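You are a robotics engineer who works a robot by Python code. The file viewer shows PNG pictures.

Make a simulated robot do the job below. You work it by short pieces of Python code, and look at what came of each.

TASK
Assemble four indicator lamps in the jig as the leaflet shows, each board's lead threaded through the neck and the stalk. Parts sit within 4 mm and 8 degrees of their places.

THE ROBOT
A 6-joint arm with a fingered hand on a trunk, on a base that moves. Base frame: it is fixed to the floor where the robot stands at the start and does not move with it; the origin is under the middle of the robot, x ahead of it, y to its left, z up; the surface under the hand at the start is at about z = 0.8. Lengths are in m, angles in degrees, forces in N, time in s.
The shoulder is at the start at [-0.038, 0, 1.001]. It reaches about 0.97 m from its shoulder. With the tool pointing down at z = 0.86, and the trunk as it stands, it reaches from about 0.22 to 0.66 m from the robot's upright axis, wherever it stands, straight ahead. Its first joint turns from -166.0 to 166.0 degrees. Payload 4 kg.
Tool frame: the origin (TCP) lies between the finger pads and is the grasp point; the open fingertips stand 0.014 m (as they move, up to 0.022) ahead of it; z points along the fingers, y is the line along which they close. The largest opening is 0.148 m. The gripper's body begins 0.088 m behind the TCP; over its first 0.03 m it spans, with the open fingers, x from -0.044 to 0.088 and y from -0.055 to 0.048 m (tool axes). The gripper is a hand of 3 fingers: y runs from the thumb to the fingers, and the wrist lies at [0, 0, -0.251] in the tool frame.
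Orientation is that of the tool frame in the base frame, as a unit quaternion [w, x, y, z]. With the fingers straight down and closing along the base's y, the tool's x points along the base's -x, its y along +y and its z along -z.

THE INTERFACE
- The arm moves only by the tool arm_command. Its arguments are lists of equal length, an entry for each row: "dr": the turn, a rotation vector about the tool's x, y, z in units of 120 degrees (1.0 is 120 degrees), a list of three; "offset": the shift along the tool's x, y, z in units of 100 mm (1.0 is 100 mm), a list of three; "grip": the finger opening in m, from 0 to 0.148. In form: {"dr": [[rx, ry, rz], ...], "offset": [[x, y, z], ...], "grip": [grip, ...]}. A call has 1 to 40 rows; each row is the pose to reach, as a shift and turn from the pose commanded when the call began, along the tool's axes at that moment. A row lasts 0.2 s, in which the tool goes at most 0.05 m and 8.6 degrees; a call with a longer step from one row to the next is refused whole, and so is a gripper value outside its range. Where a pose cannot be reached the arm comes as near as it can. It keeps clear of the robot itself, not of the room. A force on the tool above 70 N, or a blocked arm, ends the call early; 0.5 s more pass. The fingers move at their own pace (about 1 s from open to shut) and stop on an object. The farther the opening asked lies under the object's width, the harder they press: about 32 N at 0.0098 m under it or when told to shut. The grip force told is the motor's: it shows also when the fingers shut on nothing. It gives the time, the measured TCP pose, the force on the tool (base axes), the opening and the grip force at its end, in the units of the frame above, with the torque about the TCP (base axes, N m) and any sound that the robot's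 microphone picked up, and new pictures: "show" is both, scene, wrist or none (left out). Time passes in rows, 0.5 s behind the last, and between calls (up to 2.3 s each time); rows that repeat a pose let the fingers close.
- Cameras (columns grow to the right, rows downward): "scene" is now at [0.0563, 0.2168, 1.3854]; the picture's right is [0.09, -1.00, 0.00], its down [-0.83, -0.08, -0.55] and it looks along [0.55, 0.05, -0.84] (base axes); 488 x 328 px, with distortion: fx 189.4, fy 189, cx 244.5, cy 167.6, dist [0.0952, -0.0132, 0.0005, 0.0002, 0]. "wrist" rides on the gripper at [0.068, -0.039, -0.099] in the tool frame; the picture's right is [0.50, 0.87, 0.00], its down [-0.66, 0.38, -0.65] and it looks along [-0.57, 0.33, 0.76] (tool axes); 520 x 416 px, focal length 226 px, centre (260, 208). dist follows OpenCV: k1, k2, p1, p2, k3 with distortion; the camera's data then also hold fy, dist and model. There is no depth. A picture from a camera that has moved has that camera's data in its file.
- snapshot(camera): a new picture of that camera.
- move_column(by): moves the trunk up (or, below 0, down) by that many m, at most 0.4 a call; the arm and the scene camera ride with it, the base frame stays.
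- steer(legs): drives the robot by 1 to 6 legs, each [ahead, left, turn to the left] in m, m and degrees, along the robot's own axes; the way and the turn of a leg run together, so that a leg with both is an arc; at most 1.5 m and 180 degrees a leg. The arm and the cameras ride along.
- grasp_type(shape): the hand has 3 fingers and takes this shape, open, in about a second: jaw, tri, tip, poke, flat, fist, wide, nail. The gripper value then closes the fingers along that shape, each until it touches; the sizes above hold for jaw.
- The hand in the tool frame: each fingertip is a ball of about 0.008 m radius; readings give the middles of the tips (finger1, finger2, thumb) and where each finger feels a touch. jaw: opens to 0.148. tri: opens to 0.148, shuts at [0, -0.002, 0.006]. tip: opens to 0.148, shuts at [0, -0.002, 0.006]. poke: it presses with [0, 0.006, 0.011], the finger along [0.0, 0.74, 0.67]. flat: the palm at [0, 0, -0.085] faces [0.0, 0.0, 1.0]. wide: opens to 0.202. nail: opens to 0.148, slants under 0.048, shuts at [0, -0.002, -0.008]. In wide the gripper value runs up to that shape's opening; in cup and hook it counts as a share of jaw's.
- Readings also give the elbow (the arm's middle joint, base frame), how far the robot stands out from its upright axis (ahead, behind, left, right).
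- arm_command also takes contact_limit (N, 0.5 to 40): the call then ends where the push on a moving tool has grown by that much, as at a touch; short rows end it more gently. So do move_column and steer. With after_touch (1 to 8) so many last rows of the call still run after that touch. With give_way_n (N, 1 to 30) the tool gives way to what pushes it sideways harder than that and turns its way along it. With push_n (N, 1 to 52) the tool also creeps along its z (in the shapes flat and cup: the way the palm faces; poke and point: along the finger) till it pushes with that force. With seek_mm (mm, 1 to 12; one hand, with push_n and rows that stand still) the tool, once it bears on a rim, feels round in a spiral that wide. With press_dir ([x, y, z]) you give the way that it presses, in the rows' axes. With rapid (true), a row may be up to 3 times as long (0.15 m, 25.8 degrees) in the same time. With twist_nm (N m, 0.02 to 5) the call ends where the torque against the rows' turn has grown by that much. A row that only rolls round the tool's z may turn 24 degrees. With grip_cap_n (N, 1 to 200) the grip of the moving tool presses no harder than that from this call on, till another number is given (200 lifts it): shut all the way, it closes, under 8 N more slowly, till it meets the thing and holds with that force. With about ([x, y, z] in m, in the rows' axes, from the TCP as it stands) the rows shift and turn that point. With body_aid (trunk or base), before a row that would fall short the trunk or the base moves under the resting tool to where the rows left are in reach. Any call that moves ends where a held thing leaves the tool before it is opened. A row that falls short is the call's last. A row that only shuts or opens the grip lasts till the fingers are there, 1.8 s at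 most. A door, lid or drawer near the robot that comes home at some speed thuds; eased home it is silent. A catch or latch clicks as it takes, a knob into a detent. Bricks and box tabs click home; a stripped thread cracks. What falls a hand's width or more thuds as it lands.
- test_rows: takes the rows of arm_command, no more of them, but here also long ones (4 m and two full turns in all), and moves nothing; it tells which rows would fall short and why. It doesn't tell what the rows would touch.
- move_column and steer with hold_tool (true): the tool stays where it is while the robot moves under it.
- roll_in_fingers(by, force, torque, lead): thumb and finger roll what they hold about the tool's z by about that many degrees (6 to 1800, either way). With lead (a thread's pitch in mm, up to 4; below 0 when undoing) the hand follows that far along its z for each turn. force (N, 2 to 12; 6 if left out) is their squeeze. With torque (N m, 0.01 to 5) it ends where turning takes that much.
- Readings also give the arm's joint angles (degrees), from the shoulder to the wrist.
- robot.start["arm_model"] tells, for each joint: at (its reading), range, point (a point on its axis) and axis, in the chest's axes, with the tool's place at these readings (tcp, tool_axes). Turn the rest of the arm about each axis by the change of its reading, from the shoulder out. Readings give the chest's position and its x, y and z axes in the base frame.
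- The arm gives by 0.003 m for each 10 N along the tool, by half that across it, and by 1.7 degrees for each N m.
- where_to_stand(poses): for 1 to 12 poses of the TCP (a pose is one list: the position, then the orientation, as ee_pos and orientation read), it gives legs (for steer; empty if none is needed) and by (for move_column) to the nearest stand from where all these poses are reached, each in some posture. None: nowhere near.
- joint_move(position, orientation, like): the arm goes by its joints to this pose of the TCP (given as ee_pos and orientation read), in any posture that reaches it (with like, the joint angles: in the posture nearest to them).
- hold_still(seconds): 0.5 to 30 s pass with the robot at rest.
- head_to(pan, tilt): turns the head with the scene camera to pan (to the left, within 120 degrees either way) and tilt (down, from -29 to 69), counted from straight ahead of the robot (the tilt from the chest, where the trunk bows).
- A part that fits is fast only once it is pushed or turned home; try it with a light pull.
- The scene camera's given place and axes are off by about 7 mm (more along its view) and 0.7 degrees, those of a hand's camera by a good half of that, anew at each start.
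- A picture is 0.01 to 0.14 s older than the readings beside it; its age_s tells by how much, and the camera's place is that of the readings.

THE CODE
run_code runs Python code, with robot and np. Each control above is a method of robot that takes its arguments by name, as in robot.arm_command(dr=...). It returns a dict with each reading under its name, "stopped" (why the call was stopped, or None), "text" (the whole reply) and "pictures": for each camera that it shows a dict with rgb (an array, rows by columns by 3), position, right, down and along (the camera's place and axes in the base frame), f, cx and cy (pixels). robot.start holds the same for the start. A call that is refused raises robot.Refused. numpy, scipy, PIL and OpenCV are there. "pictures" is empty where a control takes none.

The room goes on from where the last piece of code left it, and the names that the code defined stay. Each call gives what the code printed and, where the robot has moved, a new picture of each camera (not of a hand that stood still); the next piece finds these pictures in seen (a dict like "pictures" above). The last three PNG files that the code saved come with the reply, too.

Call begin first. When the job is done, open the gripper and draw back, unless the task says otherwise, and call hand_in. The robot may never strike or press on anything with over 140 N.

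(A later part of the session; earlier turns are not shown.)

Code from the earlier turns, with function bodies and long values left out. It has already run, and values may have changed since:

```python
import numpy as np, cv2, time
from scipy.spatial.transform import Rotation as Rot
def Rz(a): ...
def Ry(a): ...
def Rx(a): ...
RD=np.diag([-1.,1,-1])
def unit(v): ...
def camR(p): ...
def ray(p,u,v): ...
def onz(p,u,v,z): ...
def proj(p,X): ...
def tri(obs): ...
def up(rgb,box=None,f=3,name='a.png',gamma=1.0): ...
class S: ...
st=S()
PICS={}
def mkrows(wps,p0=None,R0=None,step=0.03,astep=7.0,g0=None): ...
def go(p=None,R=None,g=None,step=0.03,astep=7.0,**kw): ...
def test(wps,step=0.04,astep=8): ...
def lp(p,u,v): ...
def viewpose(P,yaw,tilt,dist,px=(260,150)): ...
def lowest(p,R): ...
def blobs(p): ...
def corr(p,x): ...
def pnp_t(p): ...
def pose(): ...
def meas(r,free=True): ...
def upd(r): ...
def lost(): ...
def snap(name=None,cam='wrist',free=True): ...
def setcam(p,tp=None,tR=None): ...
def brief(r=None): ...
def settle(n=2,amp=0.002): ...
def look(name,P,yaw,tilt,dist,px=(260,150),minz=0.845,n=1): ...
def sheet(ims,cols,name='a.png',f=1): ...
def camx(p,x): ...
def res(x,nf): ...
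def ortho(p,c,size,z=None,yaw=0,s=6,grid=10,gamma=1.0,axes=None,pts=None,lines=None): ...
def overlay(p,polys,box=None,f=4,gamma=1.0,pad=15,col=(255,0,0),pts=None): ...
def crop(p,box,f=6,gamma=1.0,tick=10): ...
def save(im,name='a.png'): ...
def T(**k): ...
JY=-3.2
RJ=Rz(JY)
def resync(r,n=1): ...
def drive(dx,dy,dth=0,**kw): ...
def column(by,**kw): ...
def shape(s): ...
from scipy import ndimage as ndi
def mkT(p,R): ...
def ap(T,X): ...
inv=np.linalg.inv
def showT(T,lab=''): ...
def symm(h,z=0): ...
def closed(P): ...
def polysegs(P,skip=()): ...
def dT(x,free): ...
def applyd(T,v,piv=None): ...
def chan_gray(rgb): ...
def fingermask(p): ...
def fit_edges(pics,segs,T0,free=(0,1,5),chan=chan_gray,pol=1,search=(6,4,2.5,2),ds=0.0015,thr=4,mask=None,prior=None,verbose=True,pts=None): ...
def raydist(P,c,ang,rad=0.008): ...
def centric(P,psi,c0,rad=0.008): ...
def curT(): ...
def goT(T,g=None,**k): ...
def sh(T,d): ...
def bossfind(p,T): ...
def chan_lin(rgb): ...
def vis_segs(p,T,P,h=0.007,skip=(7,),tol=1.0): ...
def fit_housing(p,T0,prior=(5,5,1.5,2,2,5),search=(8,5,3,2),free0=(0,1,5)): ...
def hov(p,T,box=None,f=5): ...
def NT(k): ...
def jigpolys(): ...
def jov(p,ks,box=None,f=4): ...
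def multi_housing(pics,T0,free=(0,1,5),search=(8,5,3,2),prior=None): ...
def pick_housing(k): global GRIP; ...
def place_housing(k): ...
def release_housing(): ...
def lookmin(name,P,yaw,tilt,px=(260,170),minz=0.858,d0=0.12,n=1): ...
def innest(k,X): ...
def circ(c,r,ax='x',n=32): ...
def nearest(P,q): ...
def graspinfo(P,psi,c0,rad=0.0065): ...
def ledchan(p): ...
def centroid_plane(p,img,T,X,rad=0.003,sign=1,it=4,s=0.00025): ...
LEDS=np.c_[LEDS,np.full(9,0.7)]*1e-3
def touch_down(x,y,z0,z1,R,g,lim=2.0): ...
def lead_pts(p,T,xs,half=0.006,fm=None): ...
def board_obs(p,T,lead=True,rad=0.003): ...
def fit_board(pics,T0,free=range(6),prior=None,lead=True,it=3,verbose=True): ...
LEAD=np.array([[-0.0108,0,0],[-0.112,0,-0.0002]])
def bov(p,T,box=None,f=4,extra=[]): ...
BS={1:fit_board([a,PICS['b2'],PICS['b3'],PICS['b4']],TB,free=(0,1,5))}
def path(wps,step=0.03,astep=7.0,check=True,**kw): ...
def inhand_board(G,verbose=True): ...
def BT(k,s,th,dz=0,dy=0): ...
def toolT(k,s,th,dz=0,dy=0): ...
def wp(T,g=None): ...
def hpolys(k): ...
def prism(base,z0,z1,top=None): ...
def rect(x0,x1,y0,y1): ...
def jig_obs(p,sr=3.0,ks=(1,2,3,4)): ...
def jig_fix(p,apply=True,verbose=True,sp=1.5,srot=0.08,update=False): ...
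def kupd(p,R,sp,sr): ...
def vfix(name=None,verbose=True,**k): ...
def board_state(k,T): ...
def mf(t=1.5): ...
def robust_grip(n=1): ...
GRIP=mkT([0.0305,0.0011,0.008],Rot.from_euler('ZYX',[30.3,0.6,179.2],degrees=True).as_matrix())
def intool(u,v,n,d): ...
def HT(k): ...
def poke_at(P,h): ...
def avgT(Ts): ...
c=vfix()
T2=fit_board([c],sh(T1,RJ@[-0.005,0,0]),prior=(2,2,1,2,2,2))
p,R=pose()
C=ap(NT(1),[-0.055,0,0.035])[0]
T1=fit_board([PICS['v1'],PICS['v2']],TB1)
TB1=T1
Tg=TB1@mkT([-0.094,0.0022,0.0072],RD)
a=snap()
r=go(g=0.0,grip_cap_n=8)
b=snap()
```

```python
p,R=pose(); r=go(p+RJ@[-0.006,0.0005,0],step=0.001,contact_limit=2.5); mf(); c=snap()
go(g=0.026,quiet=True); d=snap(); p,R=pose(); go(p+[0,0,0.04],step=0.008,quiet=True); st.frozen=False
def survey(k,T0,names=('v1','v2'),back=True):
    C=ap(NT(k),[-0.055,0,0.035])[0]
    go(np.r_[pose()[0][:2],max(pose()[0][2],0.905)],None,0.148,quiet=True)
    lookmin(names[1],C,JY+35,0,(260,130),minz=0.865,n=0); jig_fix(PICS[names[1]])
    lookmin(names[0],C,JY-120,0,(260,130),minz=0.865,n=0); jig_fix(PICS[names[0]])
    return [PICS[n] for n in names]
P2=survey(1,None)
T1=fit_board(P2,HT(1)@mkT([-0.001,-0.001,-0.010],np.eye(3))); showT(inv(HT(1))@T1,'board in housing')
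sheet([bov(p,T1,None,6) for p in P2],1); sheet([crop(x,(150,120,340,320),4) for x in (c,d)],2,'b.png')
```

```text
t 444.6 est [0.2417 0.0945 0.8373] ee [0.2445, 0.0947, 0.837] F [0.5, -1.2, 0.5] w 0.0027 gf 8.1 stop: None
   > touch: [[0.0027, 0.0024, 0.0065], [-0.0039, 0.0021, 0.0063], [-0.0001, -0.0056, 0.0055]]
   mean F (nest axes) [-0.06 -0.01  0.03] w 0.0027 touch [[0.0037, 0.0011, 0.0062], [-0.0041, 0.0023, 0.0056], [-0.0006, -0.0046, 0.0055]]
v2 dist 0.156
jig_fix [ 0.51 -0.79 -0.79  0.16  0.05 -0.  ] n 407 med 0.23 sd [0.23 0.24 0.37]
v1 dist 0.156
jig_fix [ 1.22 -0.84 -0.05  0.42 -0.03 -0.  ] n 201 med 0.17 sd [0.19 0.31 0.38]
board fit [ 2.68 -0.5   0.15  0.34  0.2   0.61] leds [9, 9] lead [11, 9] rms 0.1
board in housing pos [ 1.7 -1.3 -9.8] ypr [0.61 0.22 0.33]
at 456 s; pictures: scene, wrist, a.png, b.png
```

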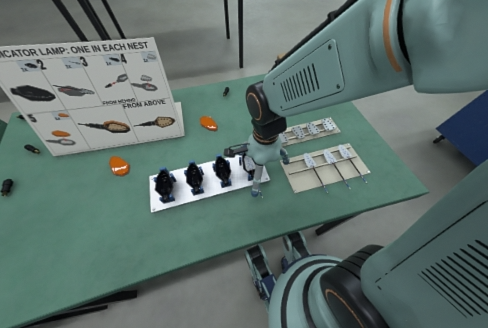

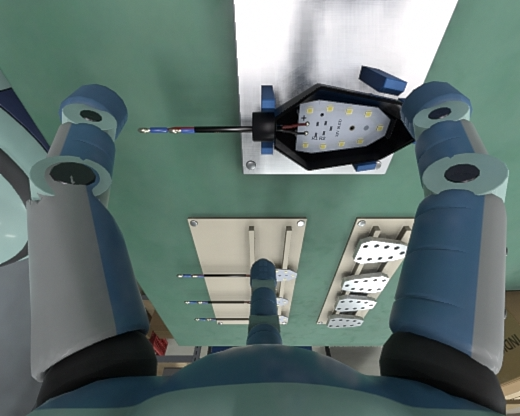

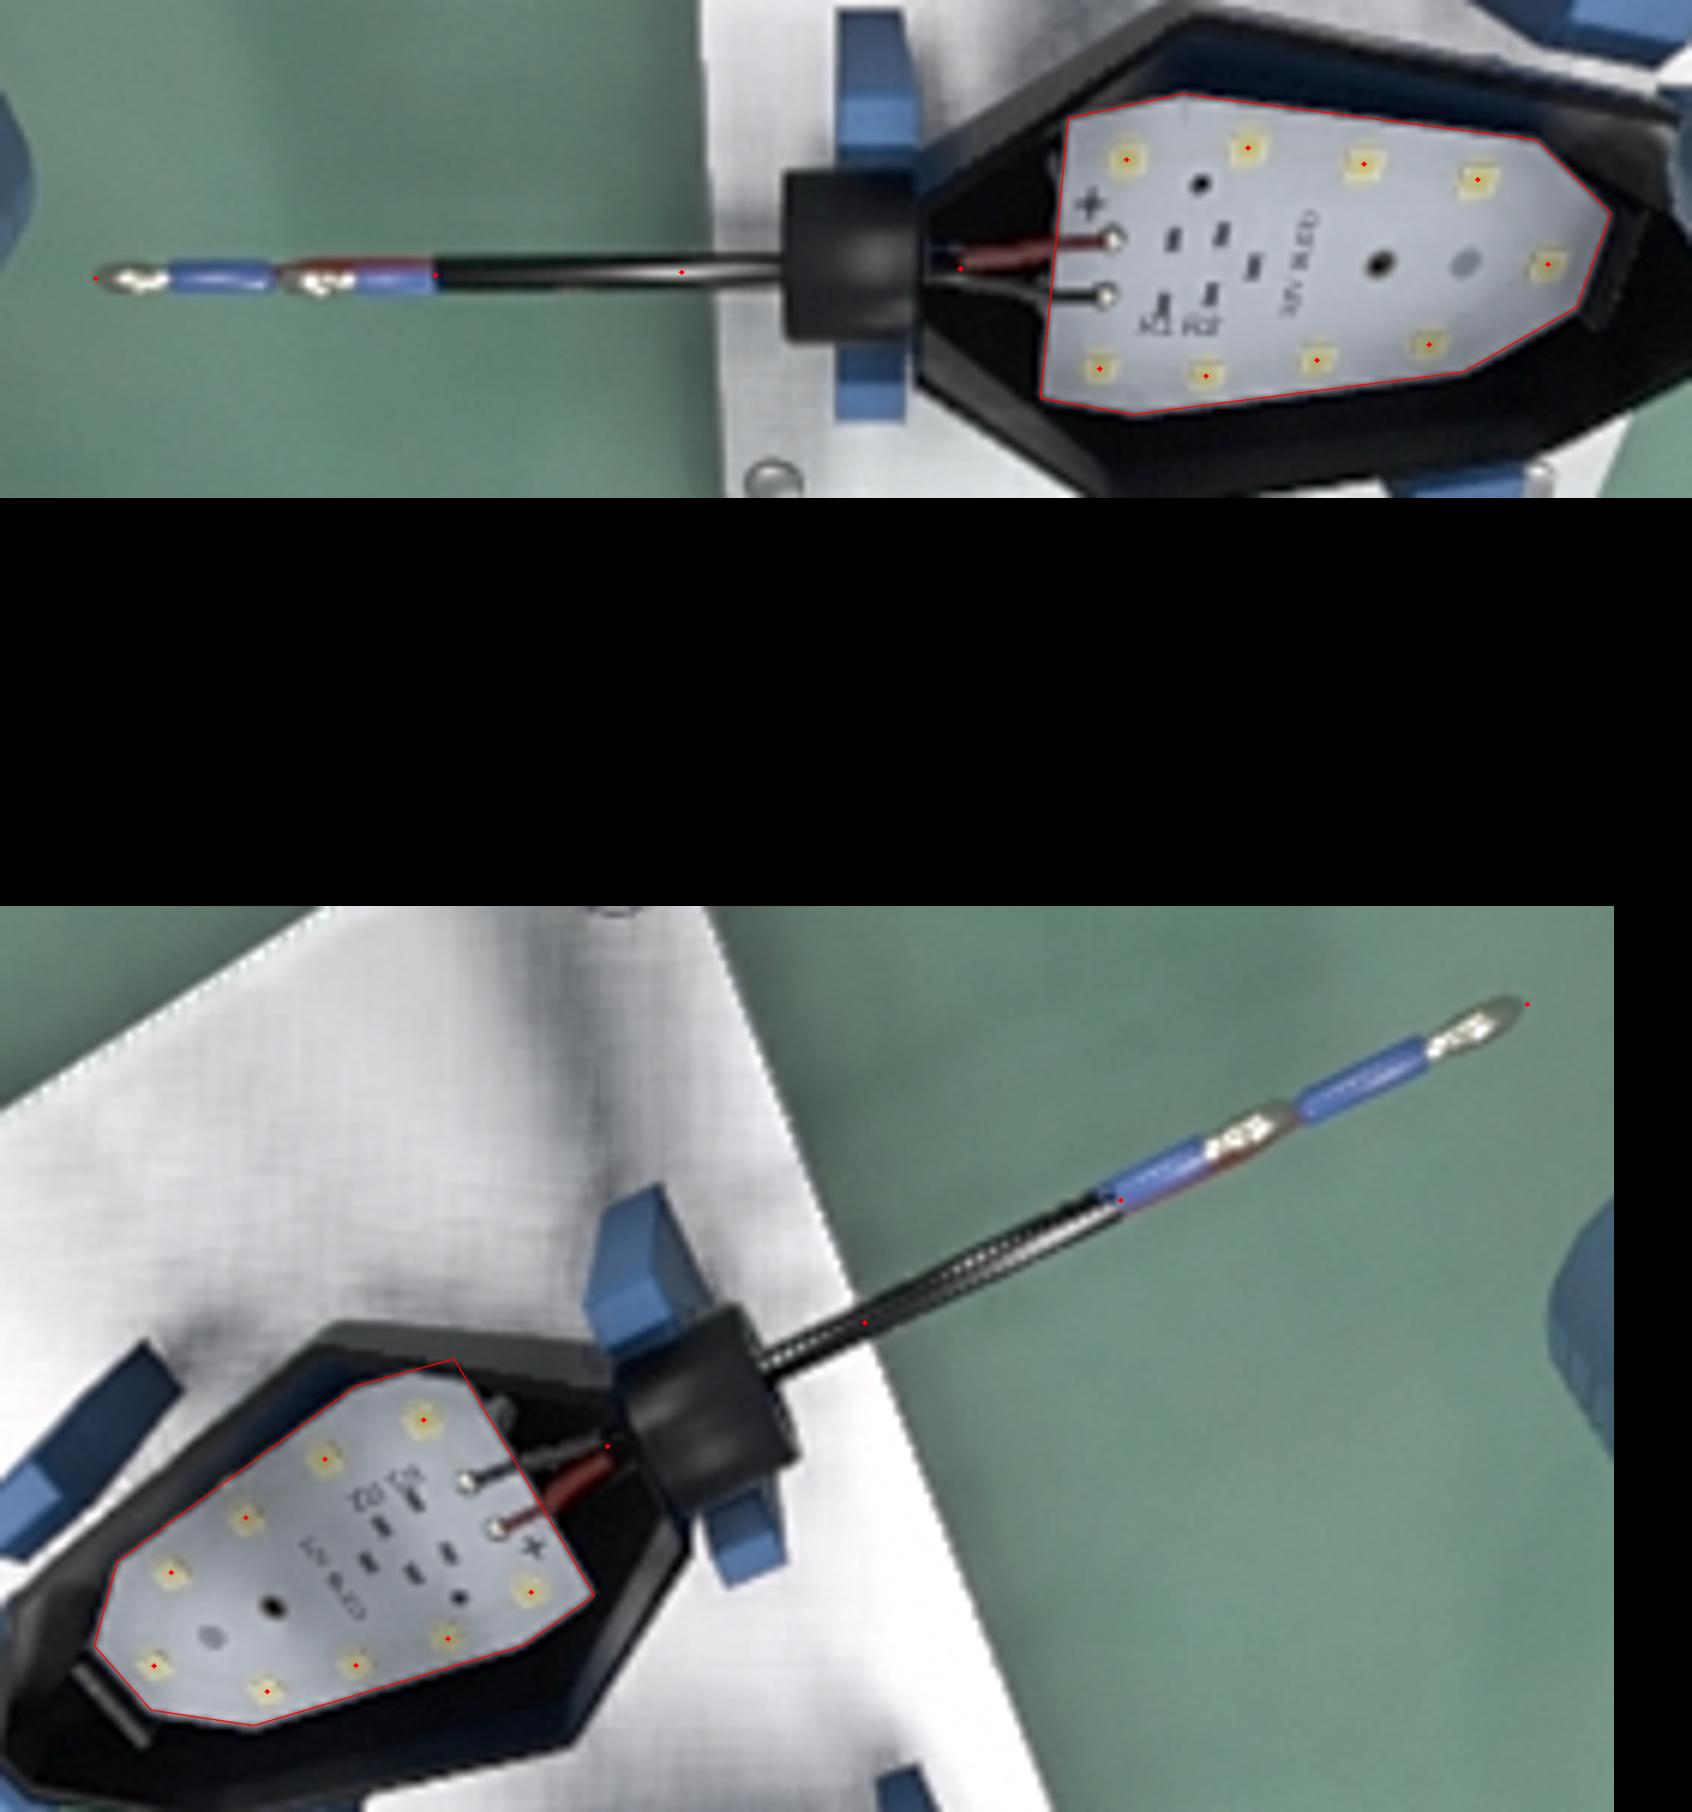

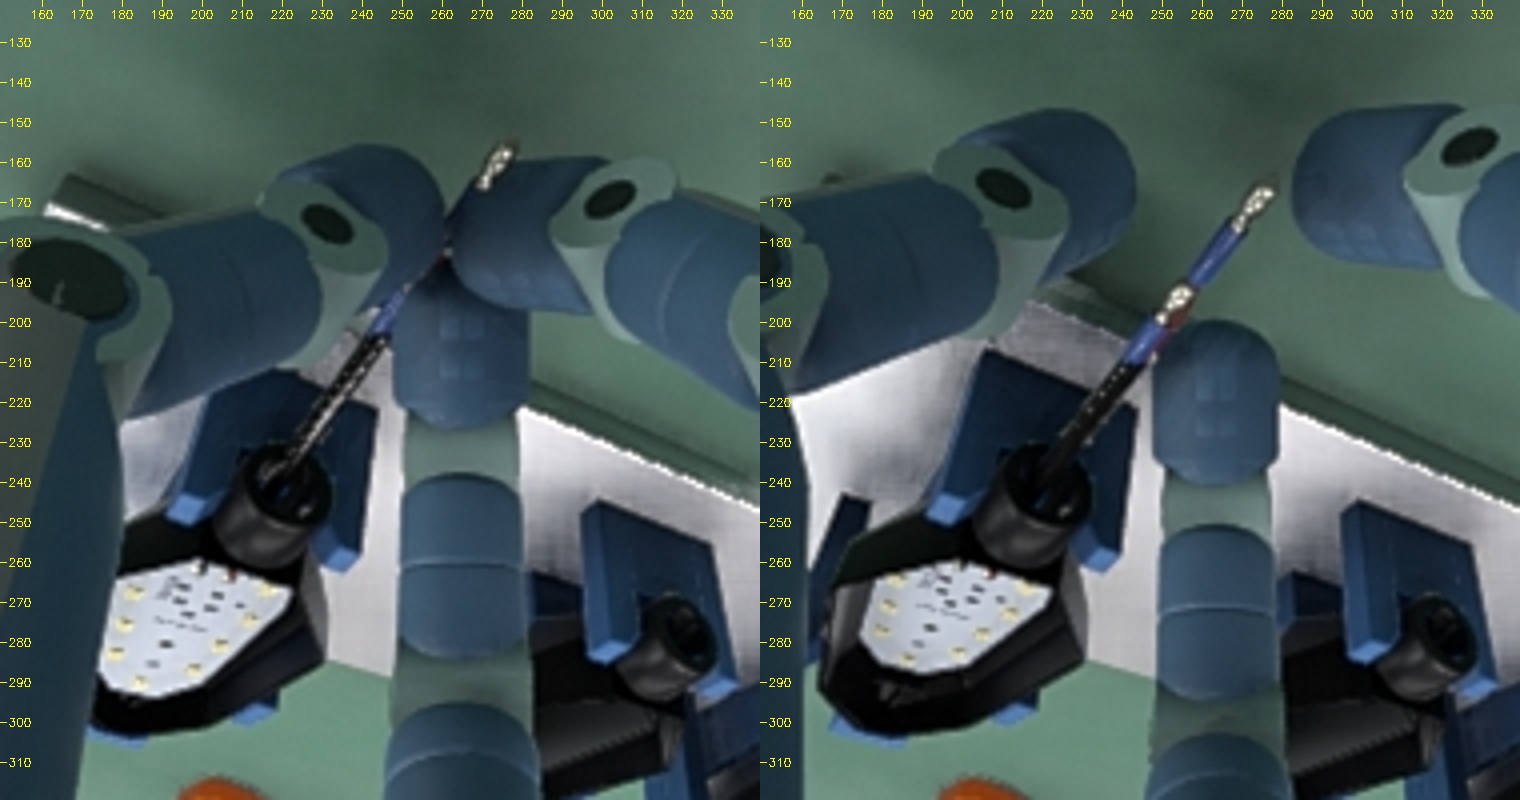

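```python
BIN={1:T1}
GB=mkT([0.0285,0,0.0072],Rz(-150)@RD)
def pick_board(k):
    global GRIP
    st.frozen=False
    Tg=BS[k]@GB
    go(np.r_[pose()[0][:2],max(pose()[0][2],0.905)],quiet=True)
    go(np.r_[Tg[:2,3],0.905],Tg[:3,:3],0.048,quiet=True); goT(sh(Tg,[0,0,0.022]),quiet=True); snap(); settle(1); a=snap()
    T1=fit_board([a],BS[k],free=(0,1,5)); showT(T1,'board'); assert np.linalg.norm(T1[:3,3]-BS[k][:3,3])<0.004
    BS[k]=sh(T1,[-0.0003,0,0]); Tg=BS[k]@GB
    r=goT(Tg,step=0.004,contact_limit=3,quiet=True); a=snap(); Tref=fit_board([a],BS[k]); showT(Tref,'before')
    r=go(g=0.0,grip_cap_n=5); assert 0.03<r['width']<0.04
    b=snap(); T2=fit_board([b],sh(Tref,RJ@[-0.0015,0,0])); G=inv(T2)@curT()
    p,R=pose(); go(p+[0,0,0.02],step=0.004,quiet=True); a,T3,G1=inhand_board(G)
    go(p+[0,0,0.045],step=0.01,quiet=True); a,T3,G2=inhand_board(G1)
    GRIP=avgT([G1,G2]); go(p+[0,0,0.11],step=0.015,quiet=True)
    return bov(a,T3,(120,120,380,280),3.5)
save(pick_board(2))
```

```text
board fit [ 0.41 -0.63  0.17] leds [8] lead [17] rms 0.12
board pos [ 290.6 -119.1  811.6] ypr [-2.95  0.    0.  ]
t 462.8 est [ 0.3199 -0.1216  0.8188] ee [0.3199, -0.1216, 0.8188] F [0.5, -0.2, 0.4] w 0.049 gf 0.0 stop: stopped in row 6: the force on the tool changed by as much as was asked; the commanded pose now lies on the row's line, as far along as the tool got
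   > stopped in row 6: the force on the tool changed by as much as was asked; the commanded pose now lies on the row's line, as far along as the tool got
board fit [ 0.12 -0.69 -1.45  0.16  0.56 -0.28] leds [9] lead [15] rms 0.08
before pos [ 290.5 -119.8  810.2] ypr [-3.23  0.56  0.13]
t 464.1 est [ 0.3191 -0.121   0.8183] ee [0.3199, -0.1216, 0.8188] F [0.2, 0.0, -0.3] w 0.0345 gf 4.9 stop: None
   > mean force: [-0.21, 0.04, 0.33]
   > touch: [[0.0111, 0.0071, 0.0037], [-0.0167, 0.0062, 0.0052], [-0.0045, -0.019, 0.0045]]
board fit [-1.88 -0.49  0.03  0.51 -1.42  0.91] leds [7] lead [11] rms 0.07
board fit [-0.92  0.2  -0.77 -0.52 -0.94 -0.57] leds [7] lead [11] rms 0.1
tool in board pos [33.3  0.7  7.8] ypr [  30.16    1.62 -179.5 ]
   lead tip in tool [-125.7  -72.3   12.2]
board fit [ 0.08  0.14  0.15 -0.21  0.24 -0.02] leds [7] lead [11] rms 0.11
tool in board pos [33.1  0.5  7.8] ypr [  30.17    1.3  -179.42]
   lead tip in tool [-125.5  -72.4   11.6]
at 468 s; pictures: scene, wrist, a.png
```

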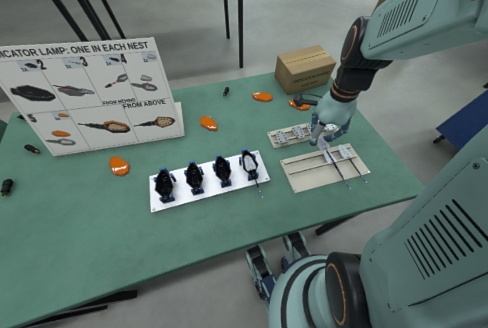

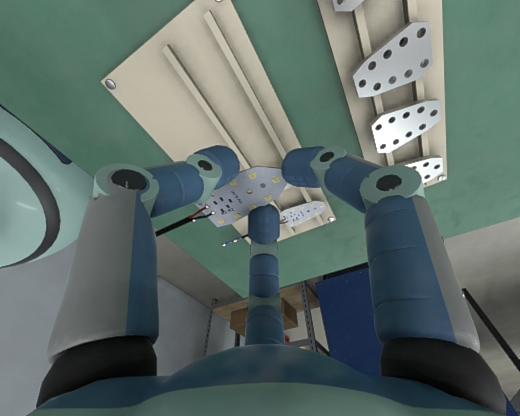

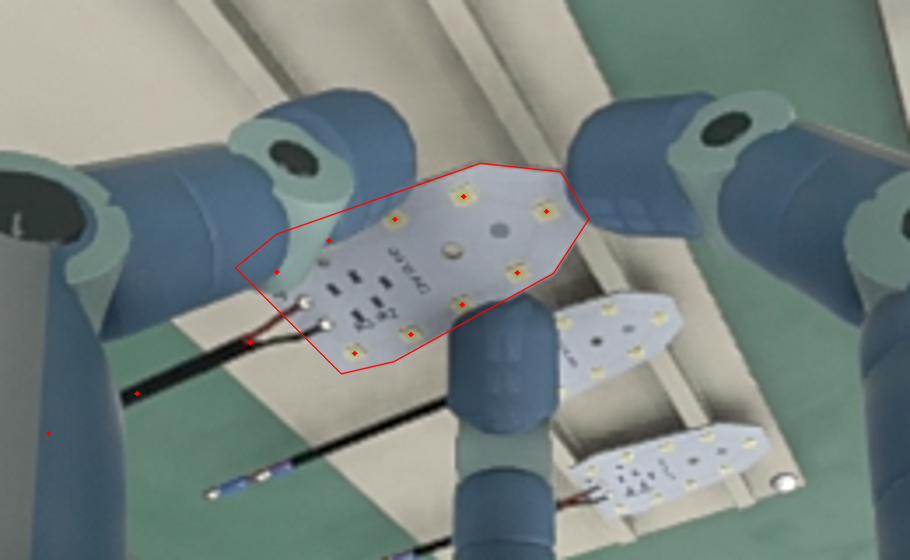

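```python
def approach_board(k):
    global GRIP
    Tg=toolT(k,140,12,-1.0)
    path([wp(sh(Tg,[0.03,0,0.055]))],step=0.02,astep=4,quiet=True); snap(); settle(1)
    Gs=[GRIP]
    for i in range(2):
        a,T1,G=inhand_board(GRIP); Gs.append(G)
        goT(sh(Tg,[0.015*(1-i),0,0.03-0.015*i]),step=0.01,quiet=True)
    GRIP=avgT(Gs); vfix()
    goT(toolT(k,135,12,-1.0),step=0.005,contact_limit=2.5,quiet=True); vfix()
def feed_board(k,seq):
    for s_,th,dz in seq:
        r=goT(toolT(k,s_,th,dz),step=0.002,astep=0.5,contact_limit=2.5,quiet=True)
        a=vfix(); T1=fit_board([a],curT()@inv(GRIP),verbose=False); board_state(k,T1); G=inv(T1)@curT()
        dG=np.linalg.norm(G[:3,3]-GRIP[:3,3])*1e3; dA=np.degrees(Rot.from_matrix(G[:3,:3].T@GRIP[:3,:3]).magnitude()); print('   grip change',round(dG,1),round(dA,1))
        if r['stopped'] or dG>1.2 or dA>1.6: print('HALT'); break
    return overlay(a,hpolys(k)+[ap(T1,LEAD)],(100,110,360,300),5,0.6),T1
SEQ=((123,12,-1.2),(113,12,-0.6),(103,12,0),(85,12,0),(70,14.5,0),(58,17,0),(50,18,0))
approach_board(2); im,T1=feed_board(2,SEQ); save(im)
```

```text
board fit [-0.22 -0.55  0.02  0.97  1.43 -0.16] leds [7] lead [3] rms 0.14
tool in board pos [33.2  1.5  8.6] ypr [ 30.49   0.6  179.07]
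   lead tip in tool [-125.7  -72.5    8.9]
board fit [-0.24 -0.6   0.    1.02  1.44 -0.12] leds [7] lead [4] rms 0.14
tool in board pos [33.2  1.5  8.6] ypr [ 30.45   0.62 179.02]
   lead tip in tool [-125.8  -72.4    8.9]
jig_fix [-0.47  1.    0.6  -0.   -0.01  0.18] n 147 med 0.2 sd [0.24 0.31 0.39]
jig_fix [ 0.74  0.56  0.09  0.02 -0.29 -0.17] n 137 med 0.19 sd [0.33 0.35 0.65]
jig_fix [-0.8  -1.38  0.53 -0.05 -0.01  0.08] n 140 med 0.16 sd [0.18 0.28 0.33]
   s 122.2 th 11.6 yaw 0.4 roll 1.1 at bore dy -3.0 dz 0.2
   grip change 0.9 1.3
jig_fix [ 0.12  1.13 -0.13 -0.06 -0.03  0.09] n 139 med 0.16 sd [0.2  0.25 0.35]
   s 113.1 th 11.7 yaw 0.4 roll 1.2 at bore dy -0.4 dz -0.2
   grip change 0.8 1.4
jig_fix [ 0.46 -0.5   0.22 -0.07 -0.01  0.16] n 153 med 0.18 sd [0.18 0.24 0.31]
   s 103.5 th 11.6 yaw 0.5 roll 1.0 at bore dy -2.1 dz 0.9
   grip change 0.8 1.2
jig_fix [-0.43 -0.42 -0.35 -0.01 -0.05 -0.39] n 172 med 0.19 sd [0.16 0.17 0.33]
   s 84.4 th 11.3 yaw 0.1 roll 0.4 at bore dy -1.1 dz 0.8
   grip change 0.6 1.0
jig_fix [ 0.1   0.55  0.49  0.17  0.04 -0.02] n 240 med 0.25 sd [0.17 0.26 0.42]
   s 69.8 th 13.8 yaw 0.5 roll 0.6 at bore dy -0.7 dz 1.6
   grip change 0.5 1.1
jig_fix [ 0.4  -1.07 -1.04  0.03  0.01  0.01] n 214 med 0.19 sd [0.16 0.19 0.44]
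   s 58.0 th 15.7 yaw 0.4 roll 0.7 at bore dy -1.9 dz 0.8
   grip change 0.4 1.6
jig_fix [-1.08  0.78  0.14 -0.06 -0.01  0.05] n 191 med 0.16 sd [0.18 0.16 0.45]
   s 48.6 th 17.3 yaw 0.7 roll 0.4 at bore dy -0.5 dz 1.2
   grip change 0.5 1.1
at 489 s; pictures: scene, wrist, a.png
```

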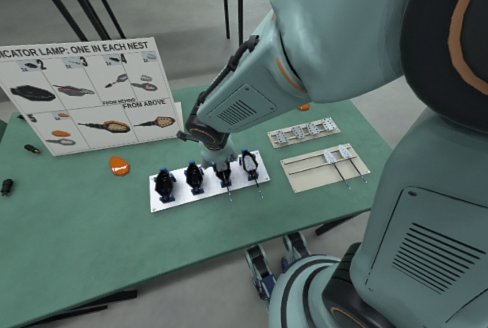

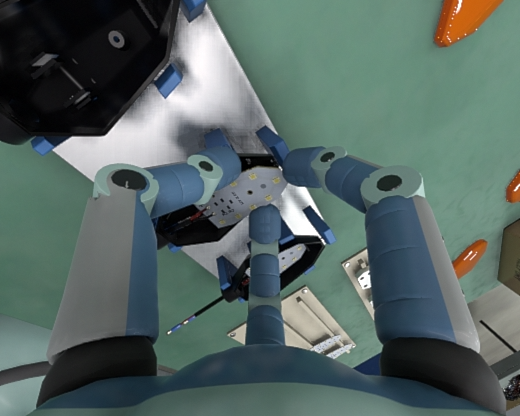

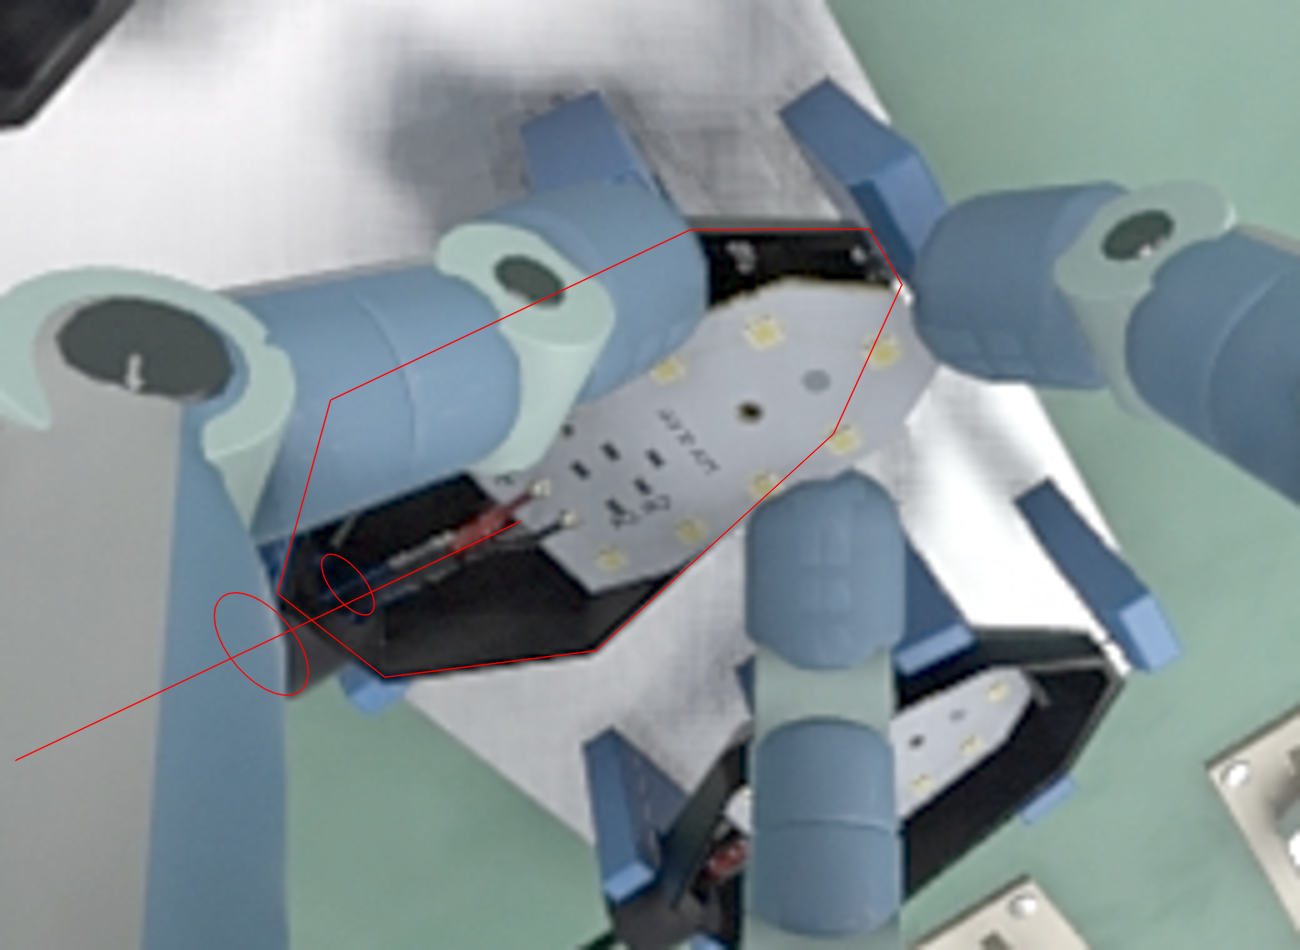

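```python
def finish_board(k,s_=44,th=18.8):
    r=goT(toolT(k,s_,th,0),step=0.001,astep=0.5,contact_limit=2.0,quiet=True)
    if r['stopped']:
        p,R=pose(); go(p+[0,0,0.001],quiet=True)
    go(g=0.046,quiet=True); p,R=pose(); go(p+[0,0,0.04],step=0.008,quiet=True); st.frozen=False
    P2=survey(k,None)
    return P2
def board_search(k,P2,ds=(0,3,6,9,12,15,18,21)):
    best=None
    for d in ds:
        for th,z in (((0,-0.0098),) if d<3 else ((5.5,-0.0084),) if d<15 else ((5.5,-0.0084),(9,-0.004))):
            T0=HT(k)@mkT([d*1e-3,0,z],Ry(-th)); sc_=0
            for p in P2:
                uv=proj(p,ap(T0,LEDS)); sc_+=ndi.map_coordinates(cv2.GaussianBlur(np.clip(ledchan(p),-5,40),(0,0),1.5),[uv[:,1],uv[:,0]],order=1).sum()
            if best is None or sc_>best[0]: best=(sc_,T0)
    T=fit_board(P2,best[1]); showT(inv(HT(k))@T,'board in housing'); return T
P2=finish_board(2); BIN[2]=board_search(2,P2); sheet([bov(p,BIN[2],None,4) for p in P2],1)
```

```text
v2 dist 0.156
v2 would fall short: row 8, 9, 10, 11, 12, 13, 14, 15, 16, 17, 18, 19, 20, 21, 22 (row 8: joint 6 at its end (1 is at the shoulder); short by 0.004 m and 7.0 degrees; another posture of the arm reaches the last pose; with body_aid the robot looks for a place from which the rows are in reach)
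fingertips at the last pose, as now bent (base frame): [[0.237, 0.194, 0.876], [0.357, 0.268, 0.875], [0.361, 0.126, 0.876]]
jig_fix [ 0.05 -0.04 -0.03  0.05  0.04  0.01] n 407 med 0.24 sd [0.21 0.21 0.35]
v1 dist 0.156
jig_fix [ 1.04 -0.64 -0.11  0.02 -0.04 -0.04] n 177 med 0.23 sd [0.18 0.19 0.35]
board fit [ 0.81 -0.83  0.14 -0.07 -0.18  1.37] leds [9, 0] lead [8, 0] rms 0.07
board in housing pos [12.9 -0.8 -8.3] ypr [ 1.37 -5.68 -0.06]
at 496 s; pictures: scene, wrist, a.png
```

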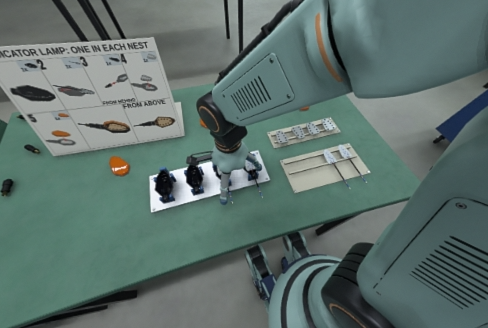

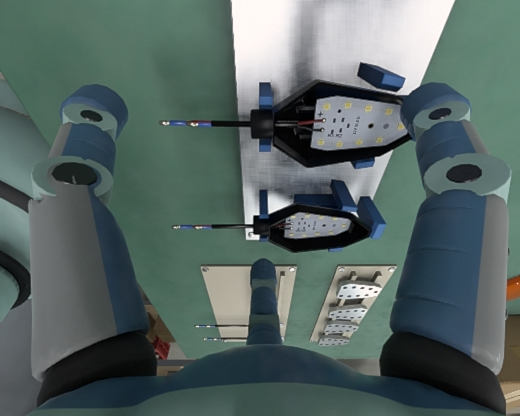

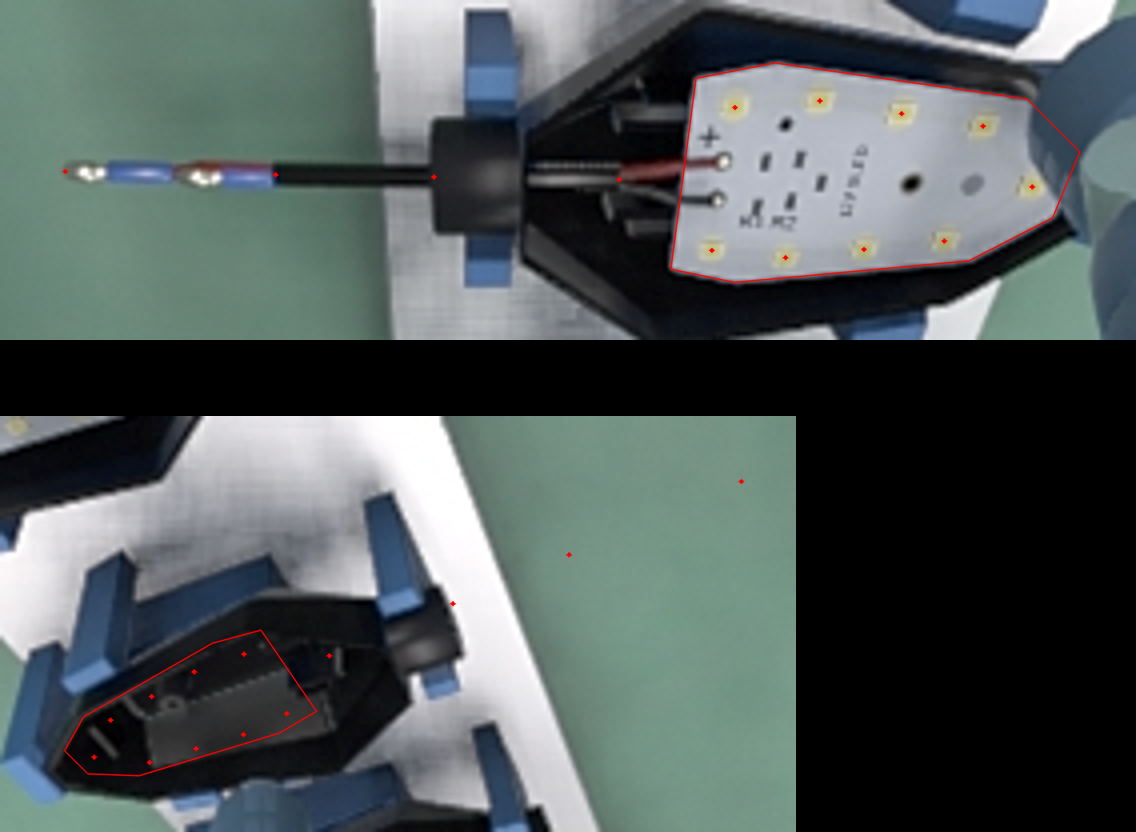

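```python
def yaw_now():
    R=pose()[1]@RD.T; return np.degrees(np.arctan2(R[1,0],R[0,0]))
def unwrap_yaw(y): return (y+250)%360-250     # range -250..110
def via_yaw(y1,pos=None):
    y0=unwrap_yaw(yaw_now()); y1=unwrap_yaw(y1)
    if abs(y1-y0)>120: go(pos,Rz((y0+y1)/2)@RD,quiet=True)
def survey(k,T0=None,names=('v1','v2')):
    C=ap(NT(k),[-0.05,0,0.035])[0]
    go(np.r_[pose()[0][:2],max(pose()[0][2],0.905)],None,0.148,quiet=True)
    views=[(names[0],JY-120),(names[1],JY+25)]
    if unwrap_yaw(yaw_now())>-50: views=views[::-1]
    out=[]
    for nm,y in views:
        via_yaw(y); a=lookmin(nm,C,y,0,(260,130),minz=0.865,n=0)
        if a is not None: jig_fix(a); out.append(a)
    return out
def pull_lead(k,TB,dist,xg=-0.094,dy=0):
    st.frozen=False
    Tg=TB@mkT([xg,0.0022,0.0072],RD)
    go(np.r_[pose()[0][:2],max(pose()[0][2],0.9)],quiet=True); via_yaw(JY)
    goT(sh(Tg,[0,0,0.07]),0.024,quiet=True); goT(sh(Tg,[0,0,0.02]),quiet=True); snap(); settle(2); st.frozen=True
    r=goT(Tg,step=0.005,contact_limit=2.5,quiet=True); a=snap(); assert not r['stopped']
    r=go(g=0.0,grip_cap_n=8); b=snap()
    ok=r.get('touch') is not None and all(t is not None for t in r['touch'])
    if ok:
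        p,R=pose(); r=go(p+RJ@[-dist,dy,0],step=0.0015,contact_limit=2.5); mf(1.0)
    else: print('NOT HELD')
    c=snap(); go(g=0.026,quiet=True); p,R=pose(); go(p+[0,0,0.04],step=0.008,quiet=True); st.frozen=False
    return [bov(x,TB,(150,120,340,320),3) for x in (a,b,c)]
L=pull_lead(2,BIN[2],0.012); sheet(L,3,'b.png')
P2=survey(2); BIN[2]=board_search(2,P2); sheet([bov(p,BIN[2],None,4) for p in P2],1)
```

```text
t 506.2 est [0.2585 0.1815 0.8373] ee [0.2597, 0.182, 0.8373] F [-0.4, -0.3, 0.1] w 0.0 gf 8.1 stop: None
   > mean force: [-0.26, 0.02, 0.44]
   > touch: [[0.0033, 0.0011, 0.005], [-0.0036, 0.0017, 0.0047], [-0.0002, -0.0053, 0.0037]]
t 508.3 est [0.2465 0.1822 0.8373] ee [0.2472, 0.1822, 0.837] F [-0.3, -0.3, 0.5] w 0.0006 gf 7.8 stop: None
   mean F (nest axes) [ 0.09 -0.13  0.09] w 0.0006 touch None
v2 dist 0.156
jig_fix [ 0.54 -1.33  0.1  -0.01  0.03 -0.05] n 288 med 0.12 sd [0.21 0.18 0.37]
v1 dist 0.156
jig_fix [ 1.15 -0.68 -0.25  0.   -0.02  0.09] n 170 med 0.29 sd [0.15 0.22 0.38]
board fit [-0.18 -0.68 -0.21 -0.01  0.16  2.94] leds [9, 9] lead [12, 12] rms 0.09
board in housing pos [ -0.1  -0.7 -10. ] ypr [ 2.94  0.16 -0.01]
at 519 s; pictures: scene, wrist, b.png, a.png
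```

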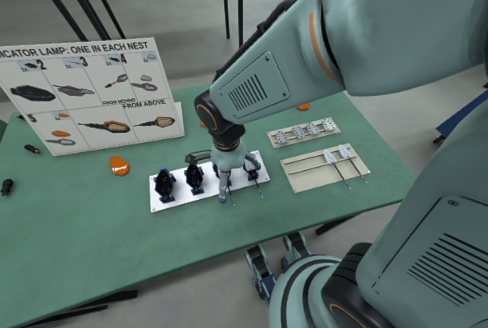

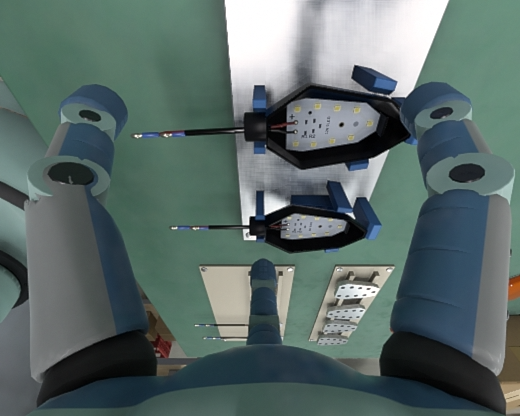

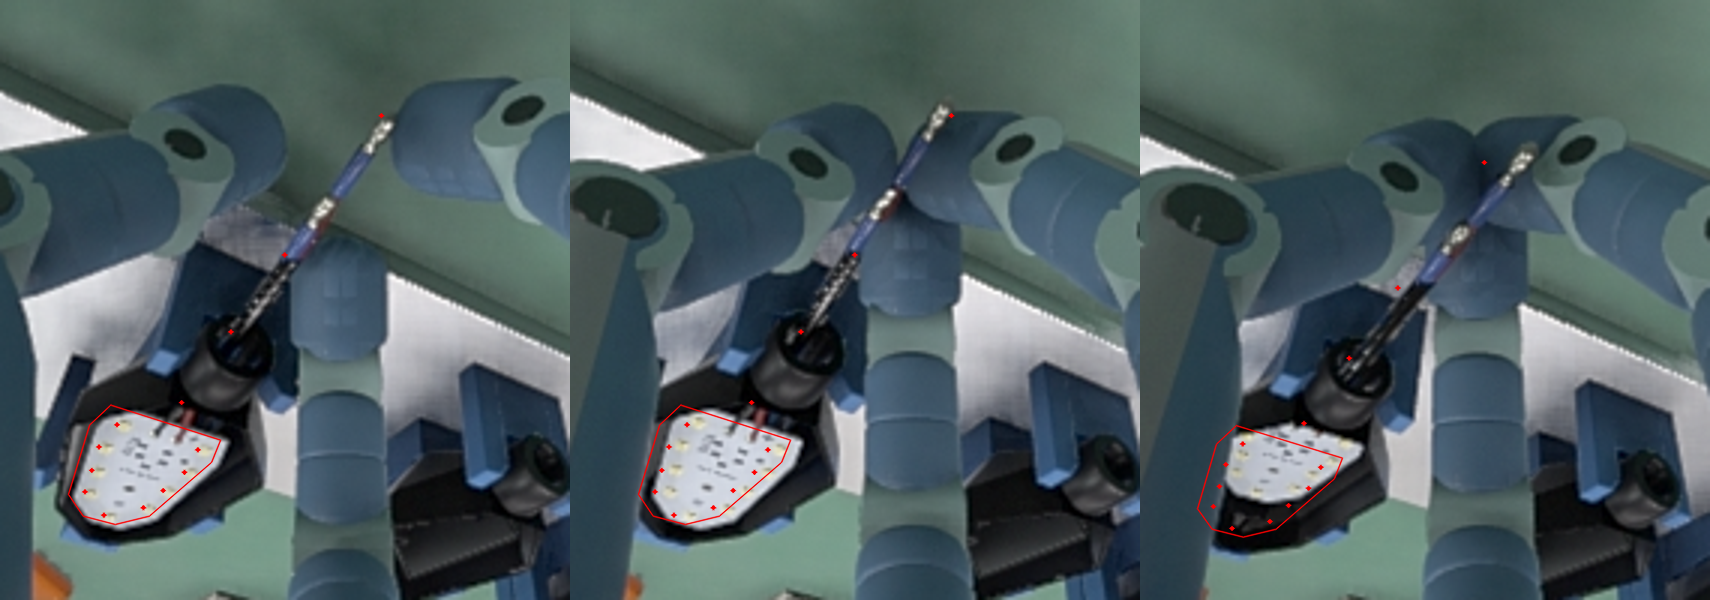

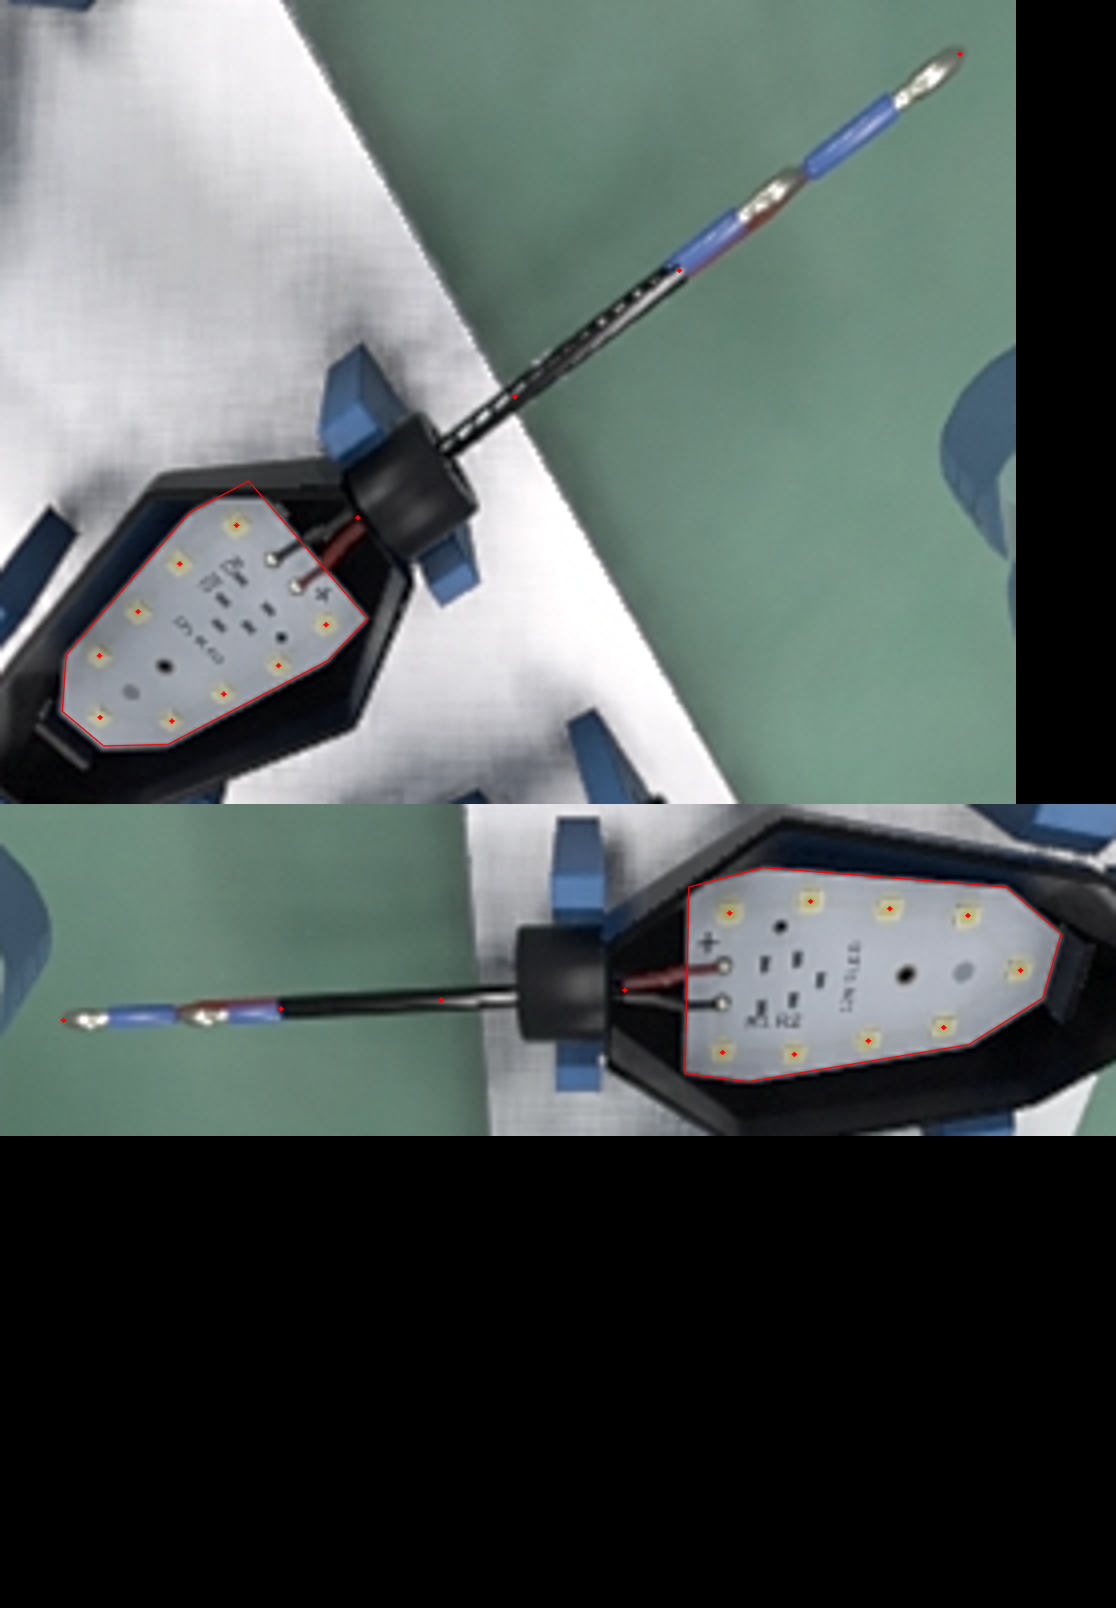

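```python
BS[4]=mkT([0.2823,-0.2492,0.8116],Rz(-3.2))
via_yaw(-153)
i1=pick_board(3); approach_board(3); im,T1=feed_board(3,SEQ); save(im)
```

```text
board fit [ 0.49 -0.91  0.01] leds [8] lead [17] rms 0.27
board pos [ 280.8 -190.5  811.6] ypr [-3.03  0.    0.  ]
board fit [-0.11 -0.4  -0.72  0.18  0.47 -0.14] leds [9] lead [15] rms 0.08
before pos [ 280.4 -190.9  810.9] ypr [-3.17  0.48  0.16]
t 526.9 est [ 0.3089 -0.1919  0.8191] ee [0.3093, -0.1922, 0.82] F [1.9, 0.5, 2.2] w 0.0325 gf 0.8 stop: None
   > mean force: [0.46, 0.18, 1.18]
   > touch: [[0.0225, 0.0113, 0.0159], [-0.0203, 0.0072, 0.0071], [-0.0023, -0.0226, 0.011]]
board fit [ 1.41 -0.83 -0.35  0.4   0.35 -0.72] leds [8] lead [11] rms 0.11
board fit [ -2.87 -10.17 -14.56   1.32  -3.69  -0.16] leds [3] lead [0] rms 0.0
tool in board pos [31.7 13.  21.2] ypr [ 30.92   3.43 179.49]
   lead tip in tool [-128.4  -63.    28.6]
board fit [ 0.16 -0.57  0.25  0.66 -0.18  1.34] leds [2] lead [0] rms 0.0
tool in board pos [31.8 13.1 20.8] ypr [ 29.57   3.87 178.89]
   lead tip in tool [-129.8  -60.2   28.7]
board fit [-1.07 -0.31 -0.05  0.56 -0.1  -1.02] leds [2] lead [0] rms 0.0
tool in board pos [32.5 14.2 20.7] ypr [ 31.34   3.89 178.93]
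   lead tip in tool [-129.1  -63.6   28.6]
board fit [-0.69 -0.31 -0.21  0.73 -0.03 -0.75] leds [2] lead [0] rms 0.0
tool in board pos [32.2 14.1 20.9] ypr [ 31.1    3.93 178.71]
   lead tip in tool [-129.   -63.1   28.6]
jig_fix [-0.94  1.02  0.48  0.1  -0.22  0.22] n 202 med 0.21 sd [0.53 0.32 0.68]
jig_fix [ 0.67 -0.16 -0.17 -0.1  -0.06 -0.32] n 172 med 0.16 sd [0.29 0.27 0.46]
t 542.8 est [0.4676 0.2723 0.8906] ee [0.4677, 0.2722, 0.8906] F [0.0, 1.0, 0.3] w 0.0114 gf 0.0 stop: stopped in row 7: the held thing left the tool; the commanded pose is now the measured one
   > stopped in row 7: the held thing left the tool; the commanded pose is now the measured one
jig_fix [-1.06  1.78  0.02 -0.04 -0.08 -0.21] n 189 med 0.17 sd [0.3  0.2  0.49]
Traceback (most recent call last):
  File "code73", line 4, in <module>
    i1=pick_board(3); approach_board(3); im,T1=feed_board(3,SEQ); save(im)
                                               ~~~~~~~~~~^^^^^^^
  File "code70", line 15, in feed_board
    a=vfix(); T1=fit_board([a],curT()@inv(GRIP),verbose=False); board_state(k,T1); G=inv(T1)@curT()
                 ~~~~~~~~~^^^^^^^^^^^^^^^^^^^^^^^^^^^^^^^^^^^^
  File "code50", line 38, in fit_board
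    sol=least_squares(f,v,loss='cauchy',f_scale=1.5 if i==0 else 0.4); v=sol.x
  File "code50", line 37, in f
    return np.concatenate(r)
           ~~~~~~~~~~~~~~^^^
ValueError: need at least one array to concatenate
at 543 s; pictures: scene, wrist
```

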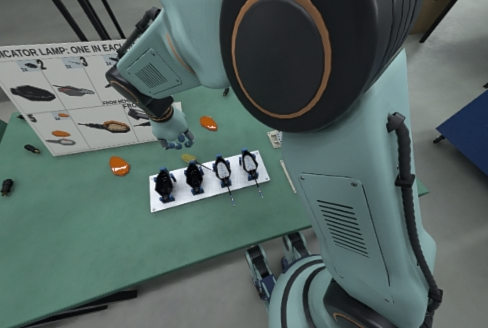

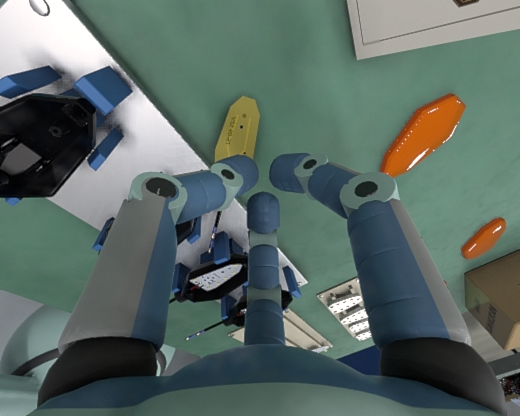

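```python
st.frozen=False; lost(); p,R=pose(); go(p+[0,0,0.04],g=0.148,quiet=True)
C=[0.43,0.24,0.81]
lookmin('f1',C,-150,0,(260,130),minz=0.88); jig_fix(PICS['f1'])
lookmin('f2',C,-90,12,(260,130),minz=0.88); jig_fix(PICS['f2'])
lookmin('f3',C,-20,15,(260,130),minz=0.88); jig_fix(PICS['f3'])
sheet([crop(PICS[k],(130,20,390,260),2.5,0.7,20) for k in ('f1','f2','f3')],3)
```

```text
f1 dist 0.198
jig_fix [-0.4   0.96  1.09  0.1  -0.11 -0.01] n 207 med 0.18 sd [0.33 0.28 0.47]
f2 dist 0.219
jig_fix [-1.07  0.32  1.03  0.02 -0.01 -0.06] n 298 med 0.15 sd [0.19 0.23 0.51]
f3 dist 0.225
jig_fix [ 0.43  0.12  1.39  0.01  0.17 -0.03] n 424 med 0.14 sd [0.34 0.23 0.34]
at 553 s; pictures: scene, wrist, a.png
```

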